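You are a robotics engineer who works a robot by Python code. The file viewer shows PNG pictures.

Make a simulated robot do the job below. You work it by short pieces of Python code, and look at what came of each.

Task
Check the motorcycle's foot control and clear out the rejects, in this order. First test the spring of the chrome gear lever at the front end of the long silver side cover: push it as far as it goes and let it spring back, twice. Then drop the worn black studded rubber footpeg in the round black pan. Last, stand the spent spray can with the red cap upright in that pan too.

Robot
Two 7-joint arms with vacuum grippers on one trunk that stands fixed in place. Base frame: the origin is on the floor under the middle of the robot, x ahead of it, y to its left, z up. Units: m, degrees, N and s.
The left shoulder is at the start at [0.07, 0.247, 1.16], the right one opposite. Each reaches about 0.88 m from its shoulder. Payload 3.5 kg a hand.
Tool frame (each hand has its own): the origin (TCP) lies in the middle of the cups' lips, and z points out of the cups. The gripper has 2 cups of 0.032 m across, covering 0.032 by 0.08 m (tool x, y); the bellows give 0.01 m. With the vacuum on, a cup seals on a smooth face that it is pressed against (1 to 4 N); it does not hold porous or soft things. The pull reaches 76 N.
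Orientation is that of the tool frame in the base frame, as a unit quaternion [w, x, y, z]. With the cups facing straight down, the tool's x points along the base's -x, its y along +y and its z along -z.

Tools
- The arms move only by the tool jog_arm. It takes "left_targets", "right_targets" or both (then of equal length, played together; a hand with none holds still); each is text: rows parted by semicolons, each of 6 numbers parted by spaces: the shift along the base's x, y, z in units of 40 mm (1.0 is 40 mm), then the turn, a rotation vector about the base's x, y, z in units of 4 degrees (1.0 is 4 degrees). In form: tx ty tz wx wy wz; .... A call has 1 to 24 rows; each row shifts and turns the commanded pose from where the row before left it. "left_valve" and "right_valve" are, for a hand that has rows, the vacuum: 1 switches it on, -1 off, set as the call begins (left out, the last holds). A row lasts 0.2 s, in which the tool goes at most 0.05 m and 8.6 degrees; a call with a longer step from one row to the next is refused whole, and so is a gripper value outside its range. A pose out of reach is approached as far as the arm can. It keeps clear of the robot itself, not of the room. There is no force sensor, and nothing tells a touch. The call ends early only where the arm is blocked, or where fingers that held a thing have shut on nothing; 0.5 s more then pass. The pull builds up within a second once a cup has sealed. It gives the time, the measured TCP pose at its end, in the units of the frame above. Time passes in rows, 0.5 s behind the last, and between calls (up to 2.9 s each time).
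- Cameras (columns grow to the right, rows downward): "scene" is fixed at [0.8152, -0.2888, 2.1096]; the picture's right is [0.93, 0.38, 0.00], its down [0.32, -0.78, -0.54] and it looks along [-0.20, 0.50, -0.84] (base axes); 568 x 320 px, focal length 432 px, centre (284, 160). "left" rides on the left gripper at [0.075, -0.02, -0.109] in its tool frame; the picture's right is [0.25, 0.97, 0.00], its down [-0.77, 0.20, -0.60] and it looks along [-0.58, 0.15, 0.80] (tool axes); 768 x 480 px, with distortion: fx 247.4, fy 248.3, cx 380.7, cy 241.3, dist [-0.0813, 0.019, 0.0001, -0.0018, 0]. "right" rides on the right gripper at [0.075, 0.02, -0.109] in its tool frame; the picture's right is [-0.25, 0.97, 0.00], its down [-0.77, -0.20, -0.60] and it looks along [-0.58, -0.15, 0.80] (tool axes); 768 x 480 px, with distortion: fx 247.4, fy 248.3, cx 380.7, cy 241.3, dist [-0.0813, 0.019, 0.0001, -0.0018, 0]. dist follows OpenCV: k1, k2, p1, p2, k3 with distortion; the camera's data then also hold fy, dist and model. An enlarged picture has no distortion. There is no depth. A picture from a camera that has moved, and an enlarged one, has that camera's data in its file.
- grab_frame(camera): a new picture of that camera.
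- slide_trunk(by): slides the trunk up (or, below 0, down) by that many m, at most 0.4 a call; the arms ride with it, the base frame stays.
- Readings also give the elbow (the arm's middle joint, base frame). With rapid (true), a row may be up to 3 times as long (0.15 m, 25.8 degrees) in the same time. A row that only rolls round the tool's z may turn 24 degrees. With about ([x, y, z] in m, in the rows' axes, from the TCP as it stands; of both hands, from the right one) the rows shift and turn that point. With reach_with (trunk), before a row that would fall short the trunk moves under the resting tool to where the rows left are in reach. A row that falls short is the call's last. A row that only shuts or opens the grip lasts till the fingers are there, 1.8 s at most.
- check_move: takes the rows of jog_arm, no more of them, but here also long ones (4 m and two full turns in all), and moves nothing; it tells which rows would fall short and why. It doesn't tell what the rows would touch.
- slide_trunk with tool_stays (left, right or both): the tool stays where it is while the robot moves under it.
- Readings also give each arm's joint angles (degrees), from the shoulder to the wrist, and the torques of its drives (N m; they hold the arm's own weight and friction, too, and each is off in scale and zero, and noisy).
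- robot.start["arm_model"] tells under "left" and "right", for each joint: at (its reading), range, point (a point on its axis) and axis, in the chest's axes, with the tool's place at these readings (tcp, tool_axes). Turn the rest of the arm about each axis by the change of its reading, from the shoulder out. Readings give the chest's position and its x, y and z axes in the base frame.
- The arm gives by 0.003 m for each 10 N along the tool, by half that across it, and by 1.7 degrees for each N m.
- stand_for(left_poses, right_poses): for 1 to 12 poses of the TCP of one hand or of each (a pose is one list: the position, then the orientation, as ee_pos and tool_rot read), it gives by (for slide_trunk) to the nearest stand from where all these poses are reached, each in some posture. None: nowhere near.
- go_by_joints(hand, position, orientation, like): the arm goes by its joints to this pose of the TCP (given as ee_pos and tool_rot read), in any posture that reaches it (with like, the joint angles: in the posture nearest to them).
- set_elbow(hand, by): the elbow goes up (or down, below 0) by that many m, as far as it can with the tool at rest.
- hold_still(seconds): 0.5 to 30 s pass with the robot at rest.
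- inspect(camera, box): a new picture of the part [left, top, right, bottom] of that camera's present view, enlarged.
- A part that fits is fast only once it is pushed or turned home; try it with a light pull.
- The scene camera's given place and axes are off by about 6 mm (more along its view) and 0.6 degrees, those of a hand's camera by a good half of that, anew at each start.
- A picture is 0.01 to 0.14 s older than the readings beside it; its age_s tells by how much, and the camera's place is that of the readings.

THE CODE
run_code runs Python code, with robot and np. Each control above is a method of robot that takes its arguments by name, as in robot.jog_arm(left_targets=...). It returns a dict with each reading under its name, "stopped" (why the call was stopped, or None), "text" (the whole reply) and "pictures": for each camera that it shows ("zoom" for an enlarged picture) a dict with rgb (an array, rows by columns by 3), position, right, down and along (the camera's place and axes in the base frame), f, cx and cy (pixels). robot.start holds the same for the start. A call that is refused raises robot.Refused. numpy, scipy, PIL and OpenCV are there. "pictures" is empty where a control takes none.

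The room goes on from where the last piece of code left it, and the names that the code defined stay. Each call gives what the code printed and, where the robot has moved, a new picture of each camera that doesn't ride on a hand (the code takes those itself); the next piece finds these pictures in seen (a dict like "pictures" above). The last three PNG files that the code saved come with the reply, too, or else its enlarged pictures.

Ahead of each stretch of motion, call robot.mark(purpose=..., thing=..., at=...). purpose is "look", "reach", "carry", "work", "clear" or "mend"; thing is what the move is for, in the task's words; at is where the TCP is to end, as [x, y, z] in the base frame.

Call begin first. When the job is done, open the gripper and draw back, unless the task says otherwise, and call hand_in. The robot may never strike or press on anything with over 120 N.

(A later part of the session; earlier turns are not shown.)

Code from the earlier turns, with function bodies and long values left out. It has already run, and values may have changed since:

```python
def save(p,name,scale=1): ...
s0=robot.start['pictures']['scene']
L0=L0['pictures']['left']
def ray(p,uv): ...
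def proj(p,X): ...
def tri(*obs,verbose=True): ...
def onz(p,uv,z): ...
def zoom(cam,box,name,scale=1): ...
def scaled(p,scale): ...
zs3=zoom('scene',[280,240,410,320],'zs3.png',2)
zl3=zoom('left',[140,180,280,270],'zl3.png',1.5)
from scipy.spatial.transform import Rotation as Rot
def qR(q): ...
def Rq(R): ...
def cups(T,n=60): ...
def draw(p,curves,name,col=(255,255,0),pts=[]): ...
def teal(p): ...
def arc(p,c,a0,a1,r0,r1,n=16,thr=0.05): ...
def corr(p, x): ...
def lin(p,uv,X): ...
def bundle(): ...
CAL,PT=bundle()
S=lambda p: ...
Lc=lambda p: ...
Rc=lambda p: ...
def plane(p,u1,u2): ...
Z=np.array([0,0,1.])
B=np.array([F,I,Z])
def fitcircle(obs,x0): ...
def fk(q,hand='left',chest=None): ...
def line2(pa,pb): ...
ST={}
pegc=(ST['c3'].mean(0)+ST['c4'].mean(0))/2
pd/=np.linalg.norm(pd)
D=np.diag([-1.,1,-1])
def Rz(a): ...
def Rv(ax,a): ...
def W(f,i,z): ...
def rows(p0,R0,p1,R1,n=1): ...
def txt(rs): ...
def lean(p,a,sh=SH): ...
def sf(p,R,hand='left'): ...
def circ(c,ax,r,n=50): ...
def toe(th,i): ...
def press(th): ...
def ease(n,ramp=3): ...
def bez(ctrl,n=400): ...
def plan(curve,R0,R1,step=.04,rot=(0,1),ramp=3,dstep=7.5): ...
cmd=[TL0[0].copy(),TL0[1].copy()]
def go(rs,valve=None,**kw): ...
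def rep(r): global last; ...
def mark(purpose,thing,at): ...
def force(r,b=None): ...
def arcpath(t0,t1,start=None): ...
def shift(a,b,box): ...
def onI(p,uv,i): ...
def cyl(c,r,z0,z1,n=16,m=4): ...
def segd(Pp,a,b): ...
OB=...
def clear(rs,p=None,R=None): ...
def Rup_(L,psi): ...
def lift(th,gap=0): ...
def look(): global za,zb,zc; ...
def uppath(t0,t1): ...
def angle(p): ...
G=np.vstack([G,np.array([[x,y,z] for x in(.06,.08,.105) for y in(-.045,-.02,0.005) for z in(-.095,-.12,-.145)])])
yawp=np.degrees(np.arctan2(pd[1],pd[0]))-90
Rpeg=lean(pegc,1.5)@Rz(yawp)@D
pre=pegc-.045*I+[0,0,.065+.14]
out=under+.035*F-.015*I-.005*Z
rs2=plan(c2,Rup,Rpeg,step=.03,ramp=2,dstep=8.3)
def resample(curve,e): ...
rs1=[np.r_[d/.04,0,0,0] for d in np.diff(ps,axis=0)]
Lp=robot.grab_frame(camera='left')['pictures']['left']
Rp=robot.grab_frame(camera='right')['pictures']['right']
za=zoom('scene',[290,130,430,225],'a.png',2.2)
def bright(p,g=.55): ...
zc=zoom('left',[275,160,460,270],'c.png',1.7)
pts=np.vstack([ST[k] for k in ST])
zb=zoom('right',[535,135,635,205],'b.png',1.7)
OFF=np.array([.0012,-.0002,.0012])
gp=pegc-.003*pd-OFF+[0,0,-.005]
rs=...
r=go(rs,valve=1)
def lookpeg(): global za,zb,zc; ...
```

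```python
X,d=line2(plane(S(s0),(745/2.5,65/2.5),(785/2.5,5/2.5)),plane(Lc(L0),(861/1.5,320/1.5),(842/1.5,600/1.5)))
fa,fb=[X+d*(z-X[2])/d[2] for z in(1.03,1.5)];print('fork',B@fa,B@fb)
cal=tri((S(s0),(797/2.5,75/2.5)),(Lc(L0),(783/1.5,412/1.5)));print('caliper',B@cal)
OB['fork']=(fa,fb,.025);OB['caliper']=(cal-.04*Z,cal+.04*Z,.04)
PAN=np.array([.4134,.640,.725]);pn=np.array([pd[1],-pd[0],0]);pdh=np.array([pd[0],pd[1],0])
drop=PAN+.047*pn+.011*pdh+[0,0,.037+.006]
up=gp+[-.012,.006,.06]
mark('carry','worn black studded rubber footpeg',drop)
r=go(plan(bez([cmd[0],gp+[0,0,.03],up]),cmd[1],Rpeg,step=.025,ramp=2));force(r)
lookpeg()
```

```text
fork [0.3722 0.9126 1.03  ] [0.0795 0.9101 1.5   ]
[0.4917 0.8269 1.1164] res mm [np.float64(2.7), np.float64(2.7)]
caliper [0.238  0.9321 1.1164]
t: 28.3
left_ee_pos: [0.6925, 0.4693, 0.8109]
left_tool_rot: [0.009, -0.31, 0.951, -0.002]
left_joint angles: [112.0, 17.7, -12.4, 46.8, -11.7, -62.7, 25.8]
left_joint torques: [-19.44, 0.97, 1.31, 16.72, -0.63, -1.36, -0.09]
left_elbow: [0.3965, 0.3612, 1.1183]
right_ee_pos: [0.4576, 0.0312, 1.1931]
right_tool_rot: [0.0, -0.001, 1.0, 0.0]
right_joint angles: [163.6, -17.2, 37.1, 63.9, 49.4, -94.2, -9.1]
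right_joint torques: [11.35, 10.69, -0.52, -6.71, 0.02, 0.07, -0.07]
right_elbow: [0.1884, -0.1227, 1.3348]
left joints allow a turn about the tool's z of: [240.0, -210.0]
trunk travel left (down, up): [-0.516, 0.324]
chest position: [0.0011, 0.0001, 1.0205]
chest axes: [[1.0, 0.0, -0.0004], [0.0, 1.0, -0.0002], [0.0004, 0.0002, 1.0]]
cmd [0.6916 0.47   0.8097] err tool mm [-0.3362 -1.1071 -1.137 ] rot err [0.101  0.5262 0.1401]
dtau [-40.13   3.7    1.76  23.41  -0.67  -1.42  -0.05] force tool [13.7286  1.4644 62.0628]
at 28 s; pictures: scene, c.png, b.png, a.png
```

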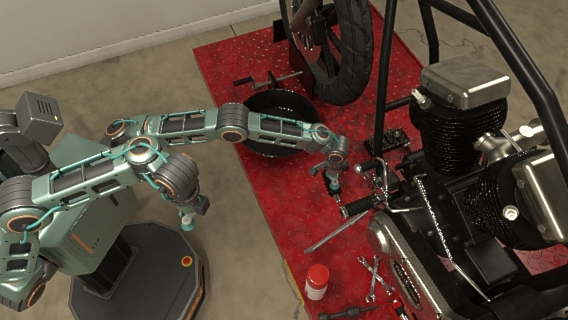

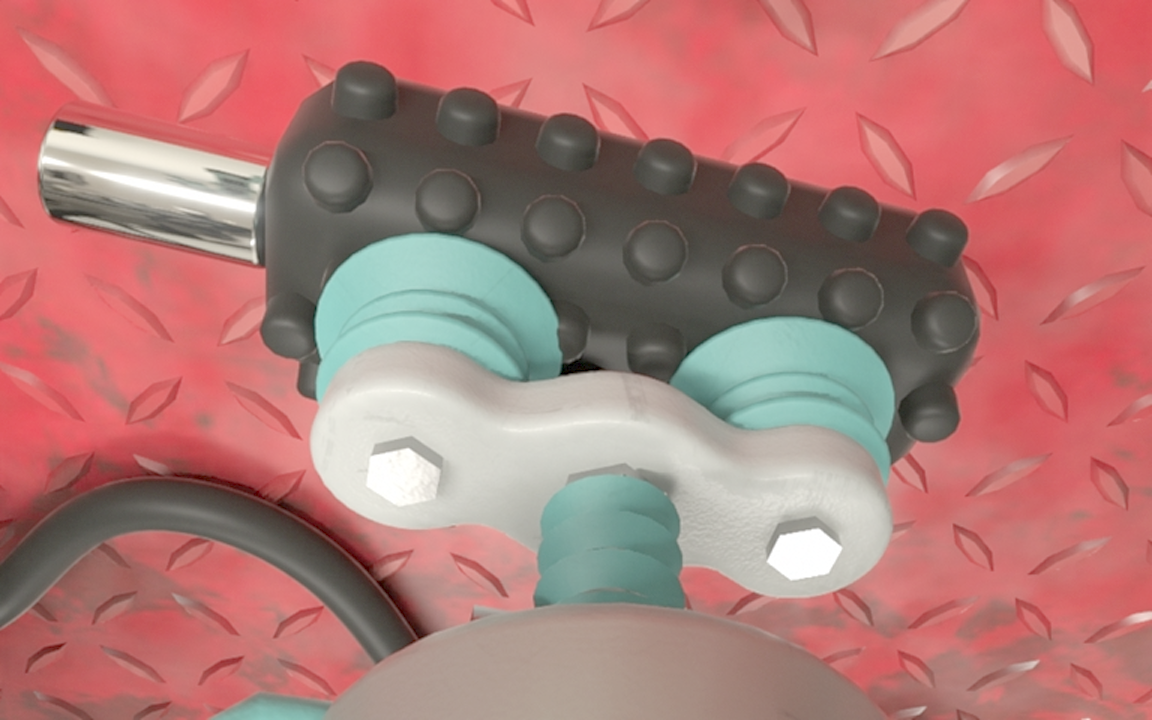

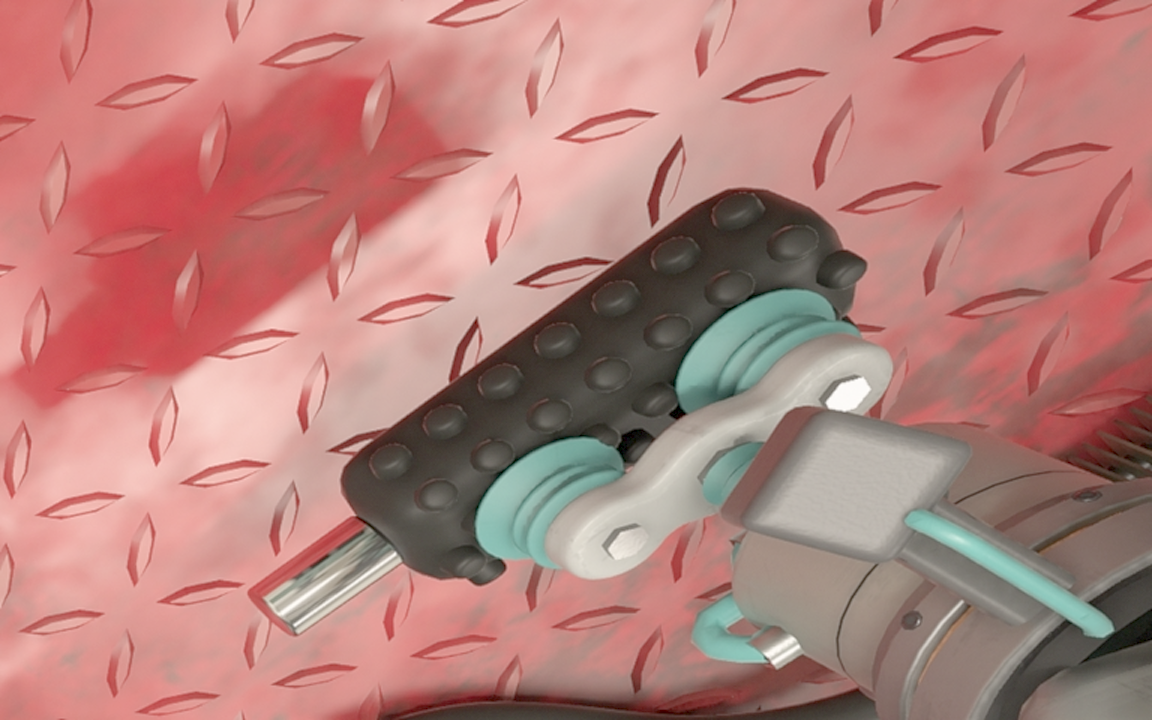

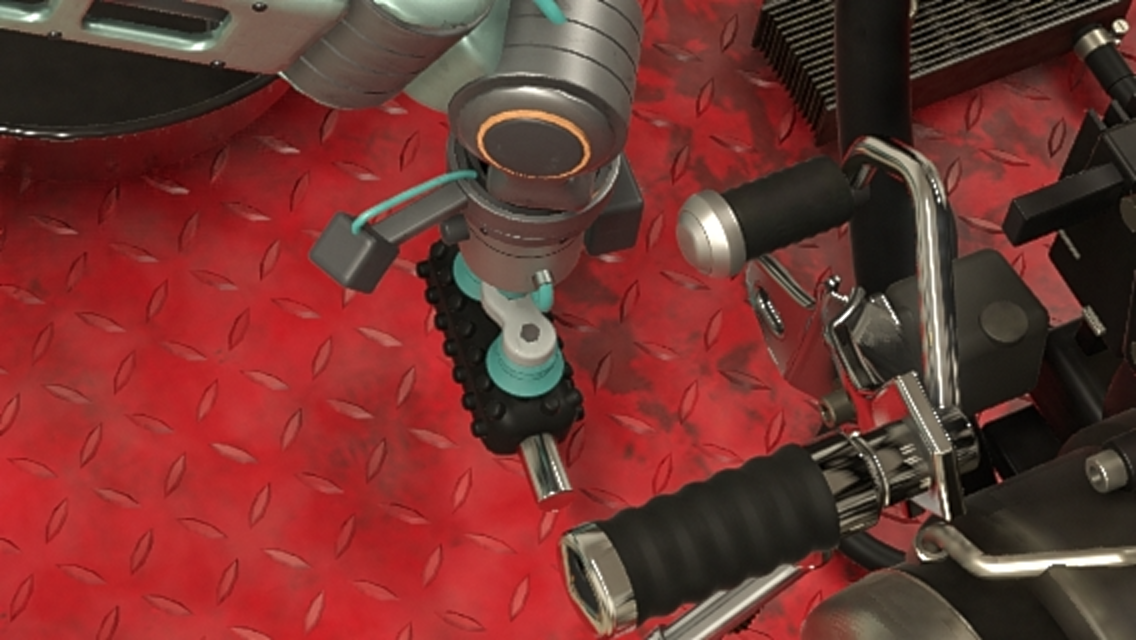

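```python
Rdrop=Rz(yawp)@D
curve=bez([cmd[0],cmd[0]+[-.04,.02,.085],drop+[.06,-.06,.17],drop+[0,0,.15],drop])
rs=plan(curve,cmd[1],Rdrop,step=.036,ramp=3)
PG=np.array([[x,y,z] for x in(-.027,.027) for y in np.linspace(-.085,.06,8) for z in(0,.038)])
def rimclear(rs,Q0):
    p=cmd[0].copy();R=cmd[1].copy();o=[]
    for x in rs:
        for j in range(2):
            p=p+.02*x[:3];R=Rot.from_rotvec(np.radians(2*x[3:])).as_matrix()@R;Q=p+Q0@R.T
            rr=np.linalg.norm(Q[:,:2]-PAN[:2],axis=1)
            o.append(segd(np.c_[rr,Q[:,2]],np.array([.134,.722]),np.array([.164,.805])).min())
    return np.round(np.array(o)*1000)
print(len(rs),rimclear(rs,PG),rimclear(rs,G).min());o=clear(rs)
ok=robot.check_move(left_targets=txt(rs))['text'];print(ok)
if rimclear(rs,PG).min()>22 and min(min(v) for v in o.values())>.03 and ok.startswith('every'):
    r=go(rs);force(r)
    zc=zoom('left',[150,40,610,400],'c.png',1.5);save(bright(zc),'c.png')
    za=zoom('scene',[200,60,360,165],'a.png',2);save(bright(za),'a.png')
```

```text
16 [95. 93. 89. 84. 72. 62. 50. 41. 35. 38. 43. 49. 52. 56. 58. 60. 60. 60.
 56. 52. 46. 44. 42. 46. 45. 44. 41. 38. 35. 33. 31. 30.] 52.0
{'toe': 57, 'tube1': 75, 'tube2': 91, 'down': 51, 'footpeg': 166, 'br1': 47, 'br2': 81, 'acorn': 128, 'stand': 132, 'fork': 119, 'caliper': 62}
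every row is in reach
t: 32.3
left_ee_pos: [0.4477, 0.6758, 0.77]
left_tool_rot: [0.0, -0.313, 0.95, -0.001]
left_joint angles: [128.4, 35.0, -39.9, 77.7, -18.1, -42.4, -0.8]
left_joint torques: [-12.12, 10.3, 1.93, 14.45, 0.05, -1.57, -0.06]
left_elbow: [0.3044, 0.4691, 1.1776]
right_ee_pos: [0.4574, 0.0311, 1.1931]
right_tool_rot: [0.0, 0.0, 1.0, 0.0]
right_joint angles: [163.6, -17.2, 37.2, 63.9, 49.5, -94.1, -9.1]
right_joint torques: [11.41, 10.97, -0.52, -6.82, 0.03, 0.03, -0.07]
right_elbow: [0.1884, -0.1227, 1.3348]
left joints allow a turn about the tool's z of: [210.0, -230.0]
trunk travel left (down, up): [-0.516, 0.324]
chest position: [0.0009, 0.0, 1.0205]
chest axes: [[1.0, 0.0, -0.0002], [0.0, 1.0, -0.0001], [0.0002, 0.0001, 1.0]]
cmd [0.4448 0.6767 0.768 ] err tool mm [-1.8249 -2.423  -1.9965] rot err [ 0.1089  0.0356 -0.2189]
dtau [-32.81  13.03   2.38  21.14   0.01  -1.63  -0.02] force tool [ 9.5805 -0.5617 67.8902]
at 32 s; pictures: scene, c.png, a.png
```

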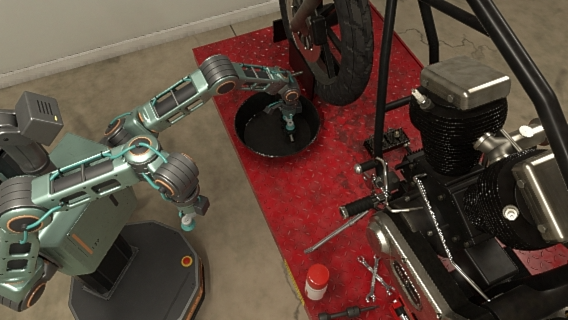

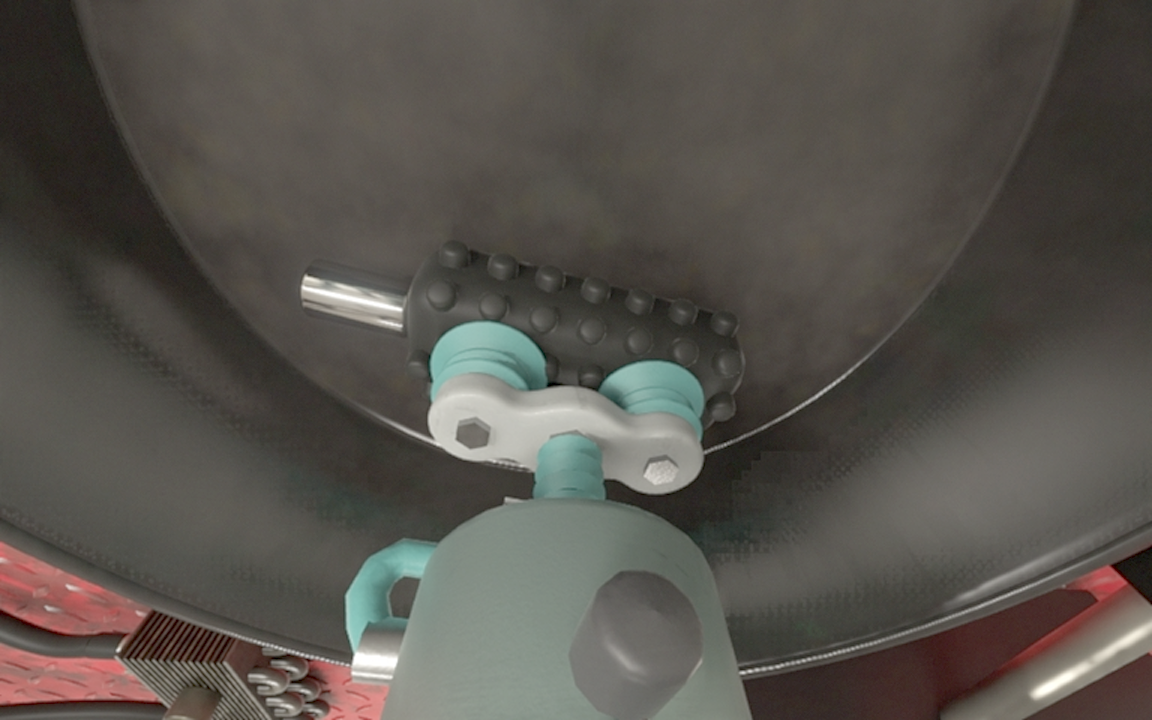

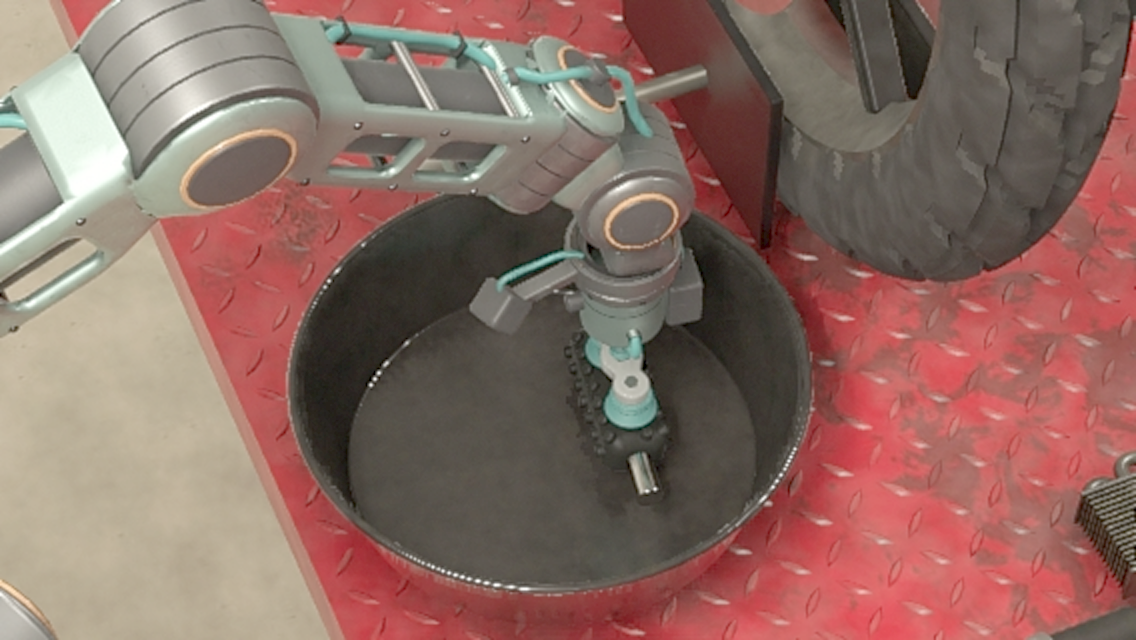

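```python
CAN=PT['can'].copy()
Rcan=lean(CAN,1.5)@Rz(68)@D
gc=CAN+.024*Rcan[:,1]-OFF
hc=gc+[-.022,.006,.035]
curve=bez([cmd[0],cmd[0]+[0,0,.16],W(-.05,.68,.96),W(-.36,.56,.97),hc])
rs=plan(curve,cmd[1],Rcan,step=.046,ramp=3,rot=(.1,.95))
OB['can']=(CAN-.03*Z,CAN-.15*Z,.04)
o=clear(rs);print(len(rs),rimclear(rs,G).min())
ok=robot.check_move(left_targets=txt(rs+rows(hc,Rcan,gc-.004*Z,Rcan,1)+rows(gc,Rcan,gc+[-.03,.01,.12],Rcan,2)))['text'];print(ok)
if ok.startswith('every') and rimclear(rs,G).min()>25 and min(min(v) for v in o.values())>.018:
    mark('clear','worn black studded rubber footpeg',cmd[0])
    r=go([np.zeros(6)],valve=-1);force(r)
    za=zoom('scene',[200,60,360,165],'a.png',2);save(bright(za),'a.png')
    if r['left_joint torques'][0]>5:
        mark('reach','spent spray can with the red cap',hc)
        r=go(rs);base=last
        za=zoom('scene',[200,60,360,165],'a.png',2);save(bright(za),'a.png')
        zb=zoom('scene',[260,230,400,320],'b.png',2)
        zc=zoom('left',[220,110,480,310],'c.png',1.5)
```

```text
{'toe': 122, 'tube1': 177, 'tube2': 182, 'down': 183, 'footpeg': 40, 'br1': 161, 'br2': 171, 'acorn': 144, 'stand': 126, 'fork': 132, 'caliper': 68, 'can': 25}
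19 54.0
every row is in reach
t: 33.1
left_ee_pos: [0.448, 0.676, 0.7697]
left_tool_rot: [-0.001, -0.313, 0.95, -0.002]
left_joint angles: [128.3, 35.1, -39.8, 77.5, -18.1, -42.5, -0.8]
left_joint torques: [14.74, -10.07, -2.07, -4.99, 0.03, 0.06, -0.09]
left_elbow: [0.3044, 0.4691, 1.1776]
right_ee_pos: [0.4573, 0.0312, 1.1931]
right_tool_rot: [0.0, 0.0, 1.0, 0.0]
right_joint angles: [163.6, -17.2, 37.2, 63.9, 49.5, -94.1, -9.1]
right_joint torques: [11.51, 11.08, -0.43, -6.88, -0.01, 0.03, -0.07]
right_elbow: [0.1884, -0.1227, 1.3348]
left joints allow a turn about the tool's z of: [210.0, -230.0]
trunk travel left (down, up): [-0.516, 0.324]
chest position: [0.0008, 0.0001, 1.0205]
chest axes: [[1.0, 0.0, -0.0001], [0.0, 1.0, -0.0001], [0.0001, 0.0001, 1.0]]
cmd [0.4448 0.6767 0.768 ] err tool mm [-2.1809 -2.442  -1.6991] rot err [ 0.1821  0.1802 -0.2189]
dtau [-5.95 -7.34 -1.62  1.7  -0.01  0.   -0.05] force tool [ 3.0115 -2.514  -0.1427]
t: 37.3
left_ee_pos: [0.7162, 0.1241, 0.9286]
left_tool_rot: [0.007, -0.562, 0.827, -0.007]
left_joint angles: [121.3, -9.2, 6.9, 46.2, 4.1, -73.4, 75.7]
left_joint torques: [22.5, 2.36, 0.21, -6.68, 0.05, 0.04, -0.08]
left_elbow: [0.3877, 0.1846, 1.1763]
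right_ee_pos: [0.4575, 0.0312, 1.1931]
right_tool_rot: [0.0, -0.001, 1.0, 0.0]
right_joint angles: [163.6, -17.3, 37.0, 63.8, 49.3, -94.3, -9.1]
right_joint torques: [11.36, 10.92, -0.74, -6.98, -0.03, -0.01, -0.07]
right_elbow: [0.1889, -0.1223, 1.3327]
left joints allow a turn about the tool's z of: [300.0, -140.0]
trunk travel left (down, up): [-0.516, 0.324]
chest position: [-0.001, 0.0005, 1.0199]
chest axes: [[1.0, 0.0001, -0.0003], [-0.0001, 1.0, -0.0001], [0.0003, 0.0001, 1.0]]
cmd [0.7134 0.1256 0.926 ] err tool mm [ 0.3503 -3.2266 -2.4926] rot err [-0.3601  0.0628 -0.3972]
at 37 s; pictures: scene, a.png, b.png, c.png
```

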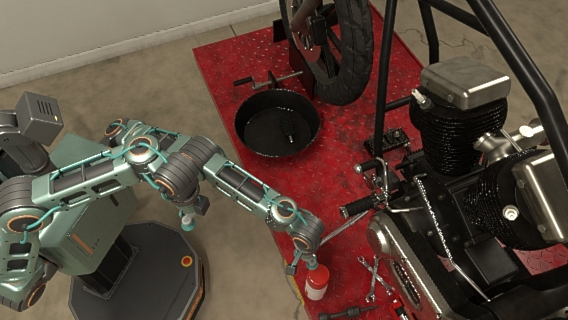

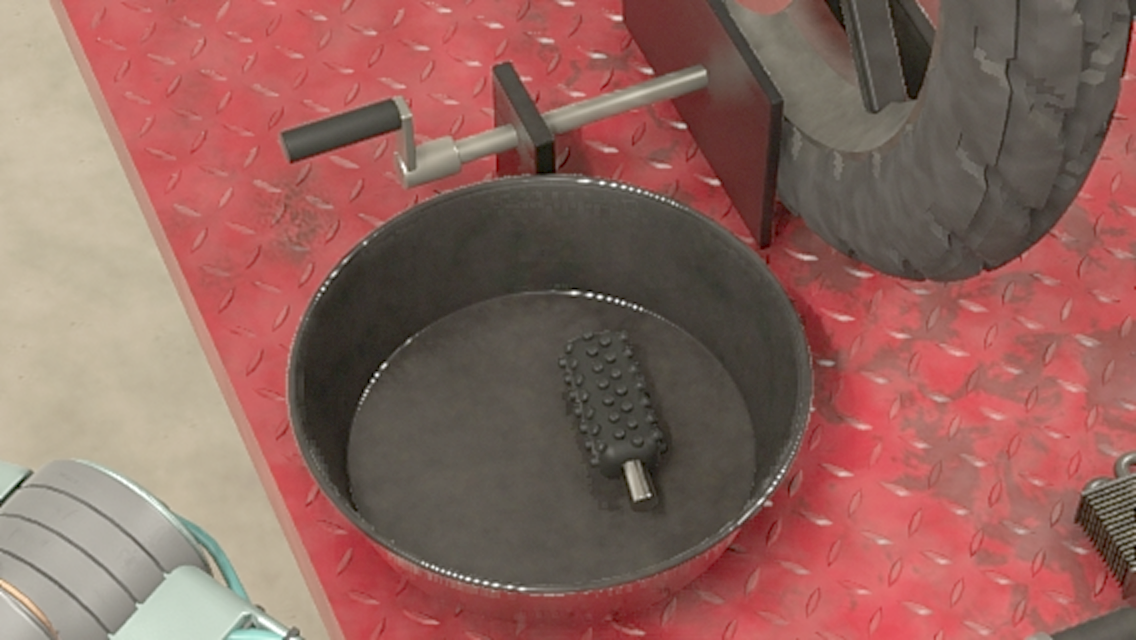

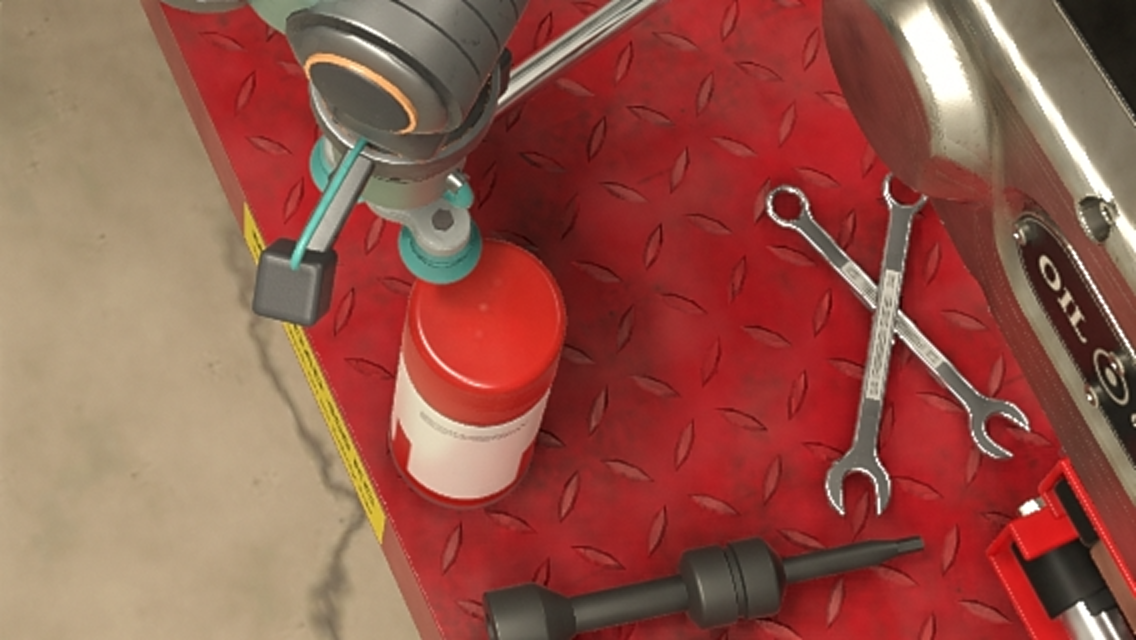

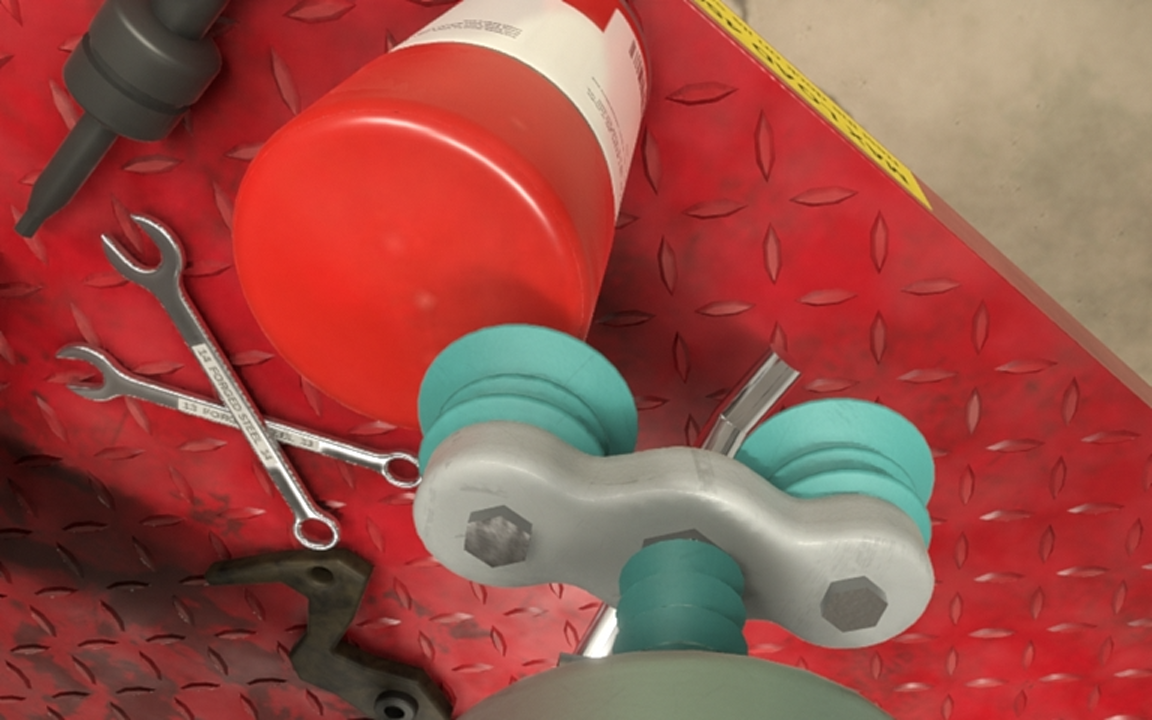

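```python
tri((S(zs3),(353,265)),(Lc(zl3),(353,446)),(Lc(zc),(424,299)))
tri((S(zs3),(350,295)),(Lc(zl3),(321,443)),(Lc(zc),(394,243)))
top=fitcircle([(S(zs3),[(350,189),(300,206),(410,206),(442,262)]),(Lc(zl3),[(253,415),(290,476),(390,516),(440,504)]),(Lc(zc),[(233,235),(260,325),(330,397),(400,425)])],[.759,.11,.89,.032])
cur=[circ(np.r_[top[:2],z],Z,top[3]) for z in(top[2],.72)]
draw(Lc(zc),cur,'c.png');draw(S(zb),cur+cups((np.array(last['left_ee_pos']),qR(last['left_tool_rot']))),'b.png')
```

```text
[0.7591 0.1102 0.8928] res mm [np.float64(0.5), np.float64(0.5), np.float64(0.4)]
[0.7614 0.0996 0.892 ] res mm [np.float64(0.8), np.float64(0.8), np.float64(0.3)]
[0.761  0.1091 0.8906 0.0312] [-0.1  0.2  1.1  0.2 -0.5  0.  -1.5 -1.7  1.   0.8  0.6 -0.2]
at 37 s; pictures: c.png, b.png
```

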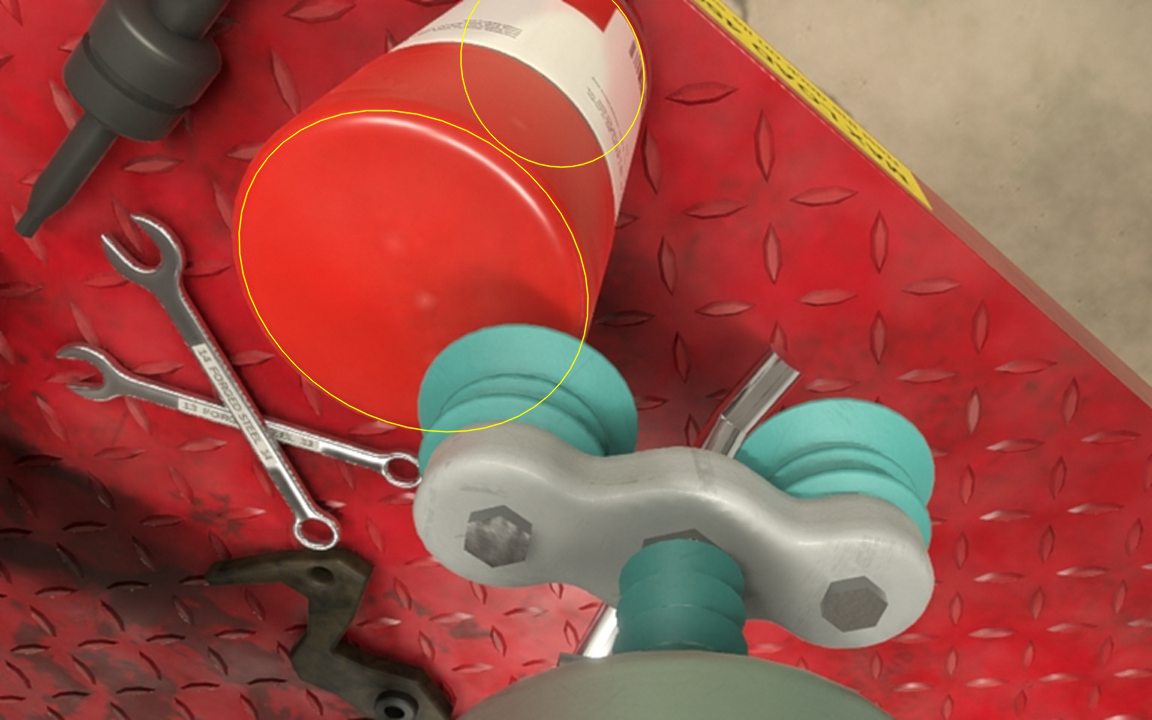

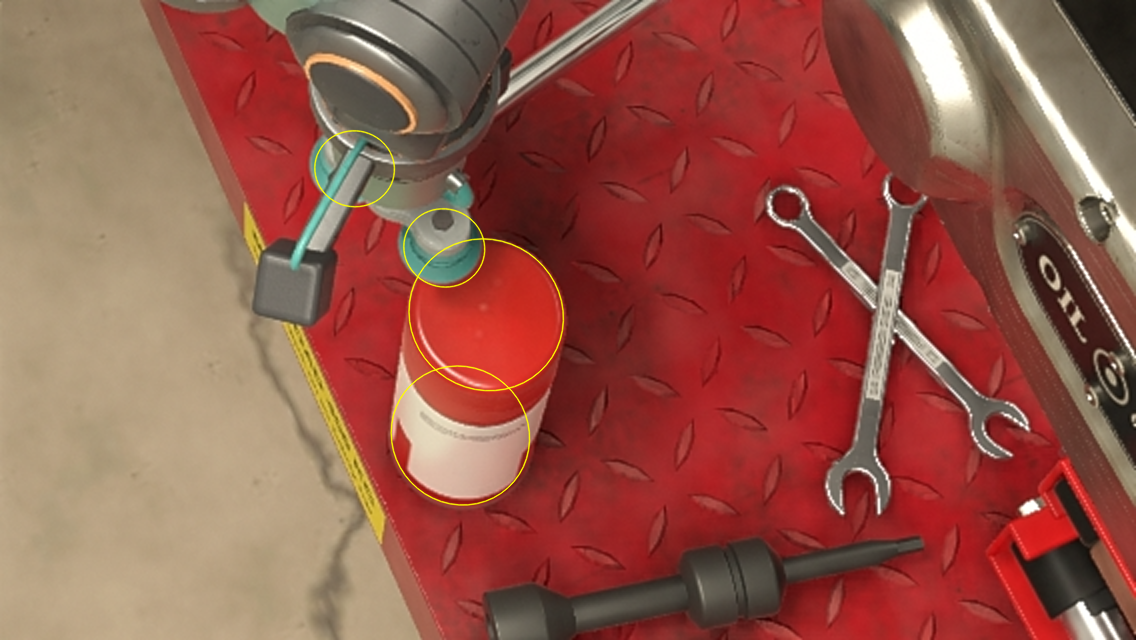

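```python
CAN=np.array([.761,.109,.8925]);OFF=np.array([.002,-.001,.002])
Rcan=lean(CAN,1.0)@Rz(68)@D
gc=CAN+.024*Rcan[:,1]-OFF-.003*Z
rs=plan(bez([cmd[0],gc+[0,0,.028],gc+[0,0,.01]]),cmd[1],Rcan,step=.016,ramp=1.6)+rows(gc+[0,0,.01],Rcan,gc,Rcan,2)
ok=robot.check_move(left_targets=txt(rs))['text'];print(ok)
if ok.startswith('every'):
    mark('reach','spent spray can with the red cap',gc+OFF)
    r=go(rs,valve=1);force(r)
    zb=zoom('scene',[260,230,400,320],'b.png',2)
    zc=zoom('left',[220,90,480,290],'c.png',1.5);zc_g=zc;grab=r
```

```text
every row is in reach
t: 38.8
left_ee_pos: [0.7399, 0.1182, 0.8954]
left_tool_rot: [0.013, -0.561, 0.828, -0.017]
left_joint angles: [112.4, -10.1, 5.6, 34.3, 4.3, -75.3, 75.5]
left_joint torques: [-4.33, -2.13, 1.88, 6.88, -0.42, 0.62, -0.07]
left_elbow: [0.4057, 0.1816, 1.1222]
right_ee_pos: [0.4569, 0.0304, 1.1941]
right_tool_rot: [0.0, -0.001, 1.0, 0.0]
right_joint angles: [163.6, -17.2, 37.1, 63.8, 49.4, -94.3, -9.1]
right_joint torques: [11.2, 11.34, -0.36, -6.64, 0.01, 0.05, -0.05]
right_elbow: [0.1908, -0.1249, 1.3325]
left joints allow a turn about the tool's z of: [280.0, -120.0]
trunk travel left (down, up): [-0.516, 0.324]
chest position: [-0.0014, -0.0002, 1.0199]
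chest axes: [[1.0, 0.0002, 0.0017], [-0.0002, 1.0, 0.0], [-0.0017, 0.0, 1.0]]
cmd [0.7368 0.119  0.8871] err tool mm [-0.4541 -3.5693 -8.1653] rot err [ 1.4648  0.0406 -0.2408]
dtau [-26.83  -4.49   1.67  13.56  -0.47   0.58   0.01] force tool [ 4.6977  1.9631 41.1294]
at 39 s; pictures: scene, b.png, c.png
```

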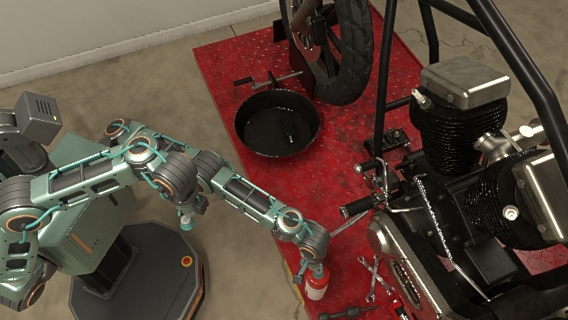

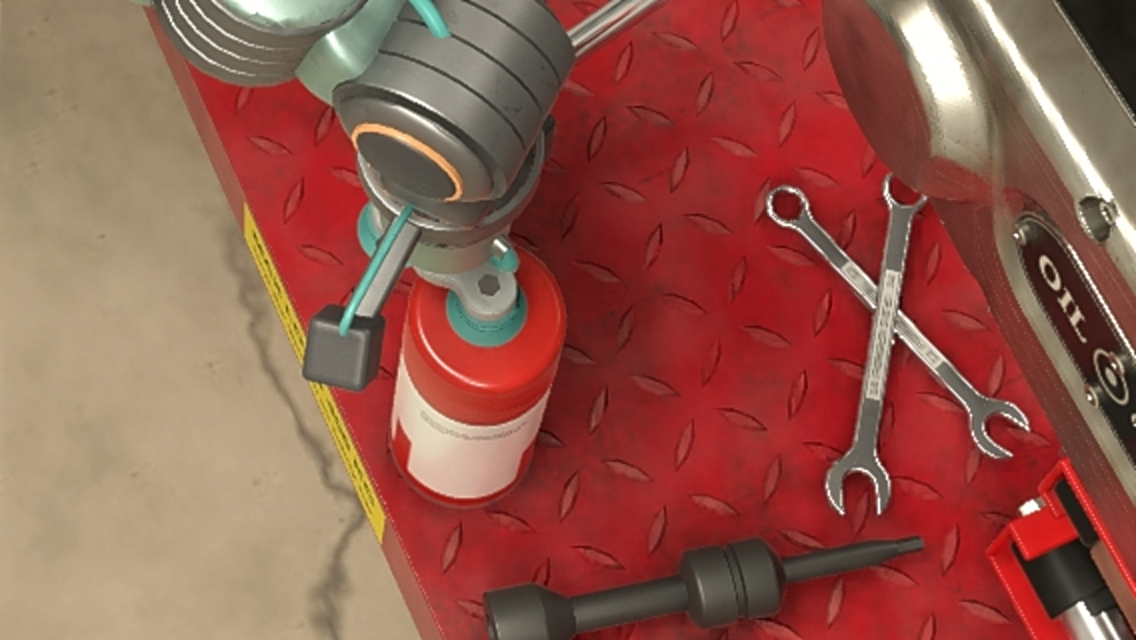

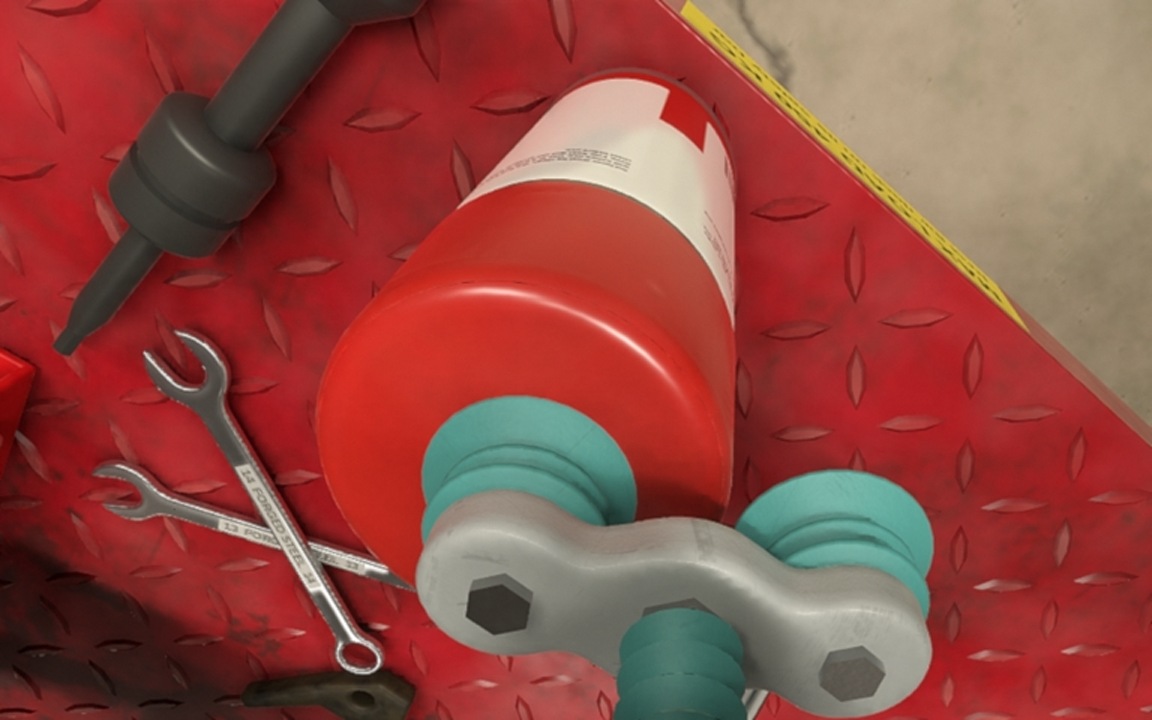

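```python
spot=PAN-.048*pn
Rset=Rz(75)@D
setp=np.r_[spot[:2],.8925+.005]+.024*Rset[:,1]-OFF
upc=gc+[-.04,.008,.118]
rs=plan(bez([cmd[0],gc+[0,0,.04],upc]),cmd[1],Rz(68)@D,step=.026,ramp=2.5)
ok=robot.check_move(left_targets=txt(rs))['text'];print(ok)
if ok.startswith('every'):
    mark('carry','spent spray can with the red cap',setp+OFF)
    r=go(rs);force(r)
    zb=zoom('scene',[250,200,390,320],'b.png',2)
    zc=zoom('left',[220,90,480,290],'c.png',1.5)
    za=zoom('right',[330,170,560,330],'a.png',1.5)
```

```text
every row is in reach
t: 41.5
left_ee_pos: [0.6982, 0.1261, 1.0079]
left_tool_rot: [-0.003, -0.56, 0.828, -0.002]
left_joint angles: [127.3, -8.9, 7.9, 44.0, 5.7, -82.8, 74.2]
left_joint torques: [2.56, -1.33, 1.4, 3.44, -0.37, 0.57, -0.06]
left_elbow: [0.3709, 0.1875, 1.2076]
right_ee_pos: [0.4577, 0.0304, 1.1936]
right_tool_rot: [0.0, 0.0, 1.0, 0.0]
right_joint angles: [163.6, -17.2, 37.0, 63.8, 49.3, -94.4, -9.1]
right_joint torques: [11.32, 10.87, -0.49, -6.72, -0.01, 0.06, -0.05]
right_elbow: [0.1892, -0.1225, 1.3337]
left joints allow a turn about the tool's z of: [300.0, -140.0]
trunk travel left (down, up): [-0.516, 0.324]
chest position: [-0.0006, 0.0001, 1.0197]
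chest axes: [[1.0, 0.0, -0.0003], [0.0, 1.0, -0.0001], [0.0003, 0.0001, 1.0]]
cmd [0.6968 0.127  1.0051] err tool mm [ 0.3068 -1.6759 -2.8093] rot err [-0.0022  0.4133 -0.1432]
dtau [-19.94  -3.69   1.19  10.12  -0.42   0.53   0.02] force tool [ 2.7877 -0.3331 32.8248]
at 42 s; pictures: scene, b.png, c.png, a.png
```

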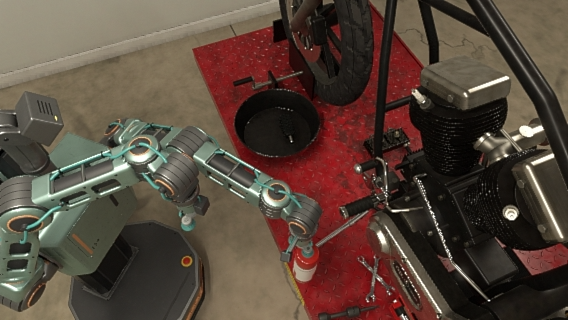

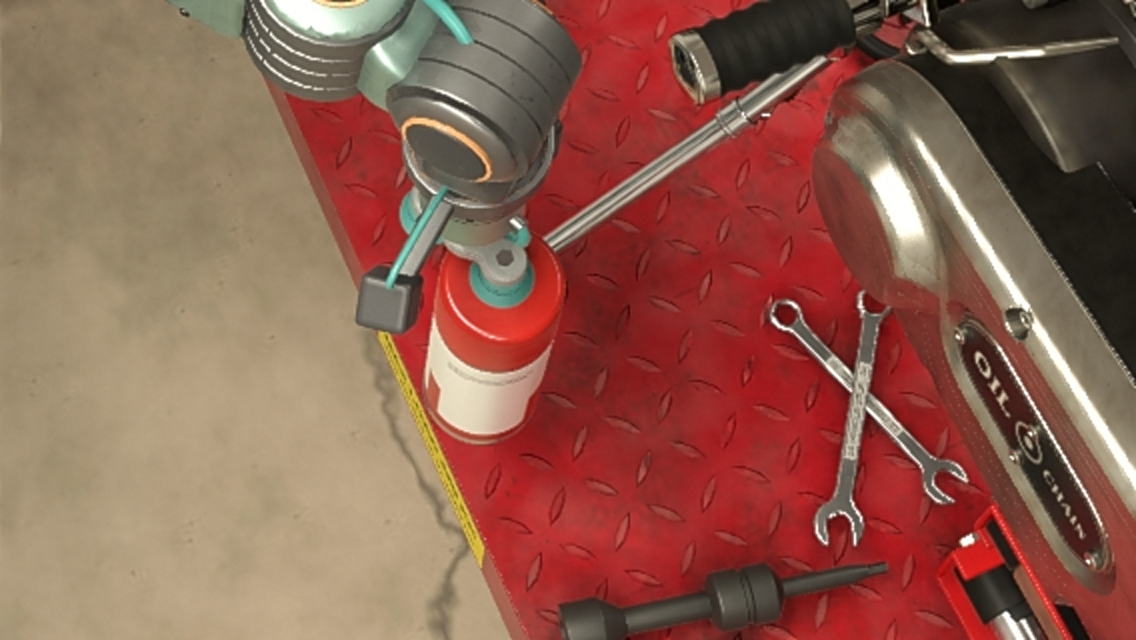

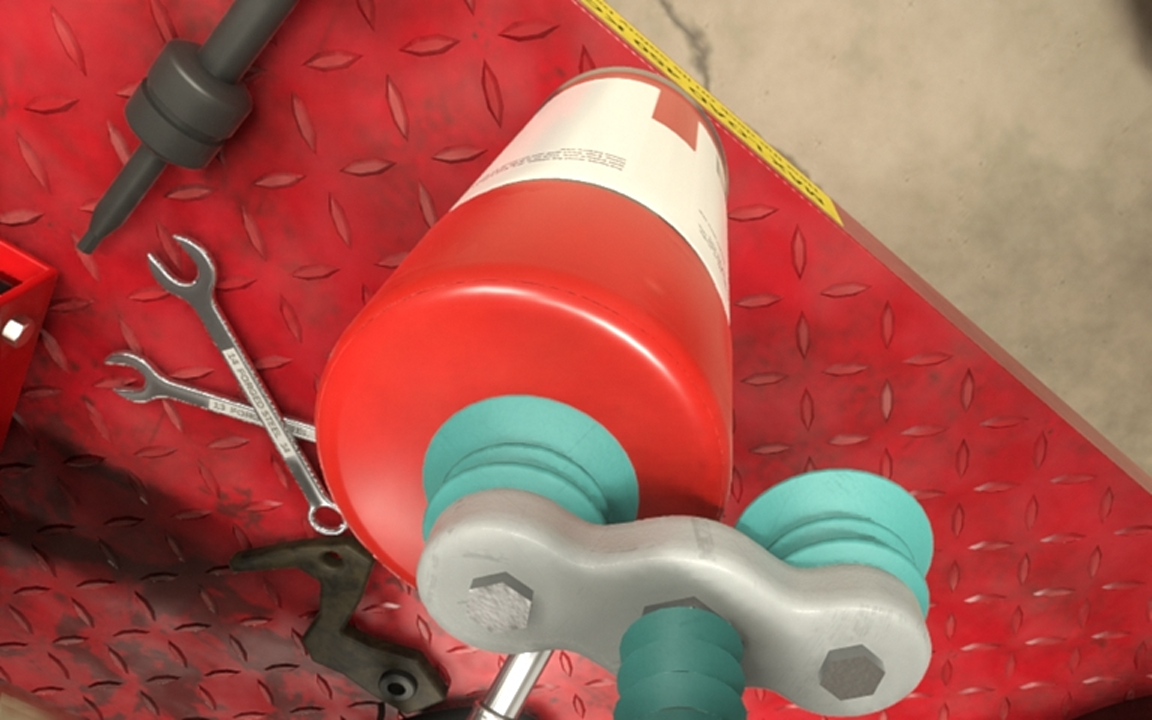

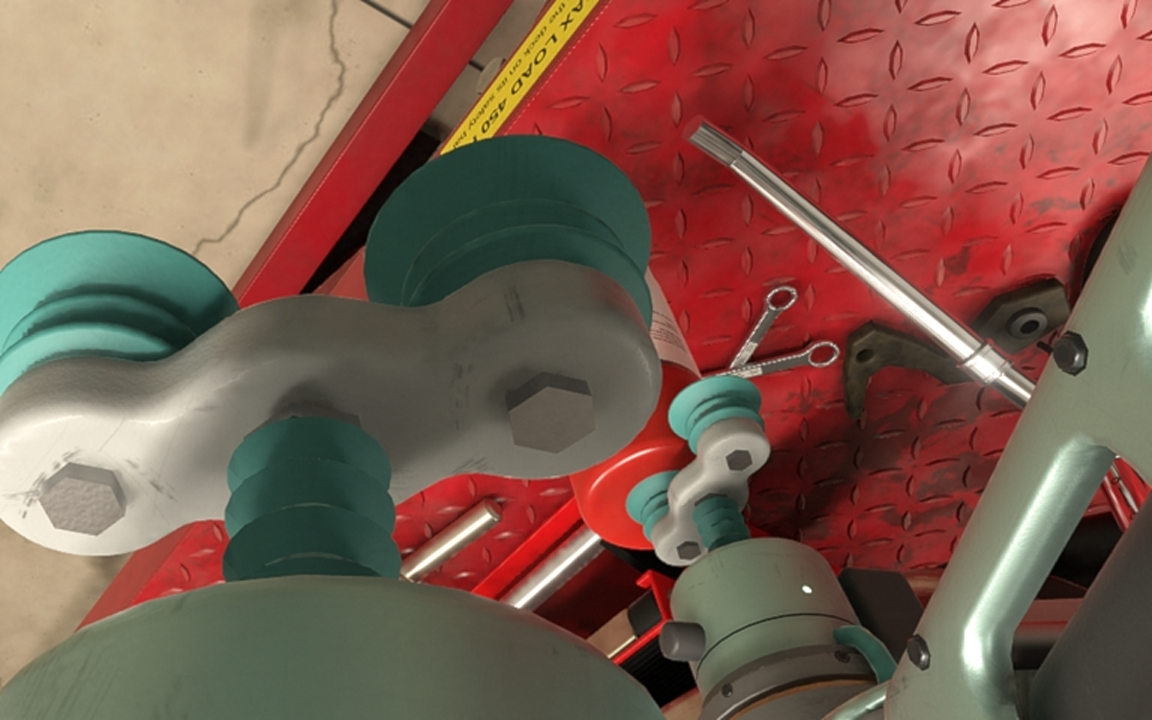

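```python
Rg=qR(grab['left_tool_rot']);pg=np.array(grab['left_ee_pos'])
ax=Rg.T@(-Z);ax[1]-=.0155;ax/=np.linalg.norm(ax)
ct=Rg.T@(CAN-pg);cb=ct+ax*.1725;print(ax,ct,cb)
R0_=Rz(80)@D
Rset=Rot.from_rotvec(np.cross(R0_@ax,-Z)).as_matrix()@R0_
OFF=np.array([.0025,-.001,.002])
setp=np.r_[spot[:2],.7235]-Rset@cb-OFF;print(setp,Rset@ax)
ab=np.r_[setp[:2],cmd[0][2]+.005];dirn=(ab-cmd[0])/np.linalg.norm(ab-cmd[0])
curve=np.vstack([bez([cmd[0],ab-.06*dirn]),bez([ab-.06*dirn,ab,ab-.06*Z]),bez([ab-.06*Z,setp+.008*Z])])
rs=plan(curve,cmd[1],Rset,step=.04,ramp=3.5,rot=(0,.8))+rows(setp+.008*Z,Rset,setp,Rset,2)
CG=cyl((0,-.024),.034,0,.178,m=12)
OB.pop('can');o=clear(rs);print(len(rs),rimclear(rs,CG))
ok=robot.check_move(left_targets=txt(rs))['text'];print(ok)
if ok.startswith('every') and rimclear(rs,CG).min()>20 and min(min(v) for v in o.values())>.02:
    mark('carry','spent spray can with the red cap',setp+OFF)
    r=go(rs)
    za=zoom('scene',[200,55,360,165],'a.png',2);save(bright(za),'a.png')
    zc=zoom('left',[220,90,480,290],'c.png',1.5)
    zb=zoom('right',[620,0,768,130],'b.png',1.5);save(bright(zb),'b.png')
```

```text
[0.0025 0.0272 0.9996] [ 0.0007 -0.0229  0.0039] [ 0.0012 -0.0182  0.1763]
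[0.3497 0.6173 0.8973] [-0.  0. -1.]
{'toe': 135, 'tube1': 191, 'tube2': 192, 'down': 209, 'footpeg': 41, 'br1': 190, 'br2': 176, 'acorn': 154, 'stand': 170, 'fork': 156, 'caliper': 150}
23 [404. 401. 392. 384. 369. 355. 336. 317. 298. 279. 260. 241. 222. 203.
 184. 165. 146. 127. 109.  90.  72.  55.  39.  28.  26.  26.  26.  27.
  30.  41.  55.  69.  77.  82.  78.  72.  67.  62.  59.  57.  56.  56.
  56.  56.  55.  56.]
every row is in reach
t: 46.9
left_ee_pos: [0.3503, 0.6173, 0.8999]
left_tool_rot: [0.01, -0.645, 0.764, -0.01]
left_joint angles: [159.3, 23.4, -50.9, 105.8, -5.0, -42.4, 29.2]
left_joint torques: [0.02, 0.41, 3.42, 3.73, -0.8, -0.29, -0.11]
left_elbow: [0.2007, 0.4128, 1.3108]
right_ee_pos: [0.4572, 0.0303, 1.1938]
right_tool_rot: [0.0, 0.0, 1.0, 0.0]
right_joint angles: [163.6, -17.2, 37.1, 63.9, 49.4, -94.2, -9.1]
right_joint torques: [11.42, 10.62, -0.44, -6.87, 0.07, 0.09, -0.08]
right_elbow: [0.1913, -0.1215, 1.3343]
left joints allow a turn about the tool's z of: [220.0, -150.0]
trunk travel left (down, up): [-0.516, 0.324]
chest position: [-0.001, -0.0, 1.0202]
chest axes: [[1.0, 0.0001, 0.0002], [-0.0001, 1.0, 0.0], [-0.0002, 0.0, 1.0]]
cmd [0.3497 0.6173 0.8973] err tool mm [-0.0898 -0.6573 -2.6261] rot err [ 0.0545 -0.0054 -0.3448]
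at 47 s; pictures: scene, a.png, c.png, b.png
```

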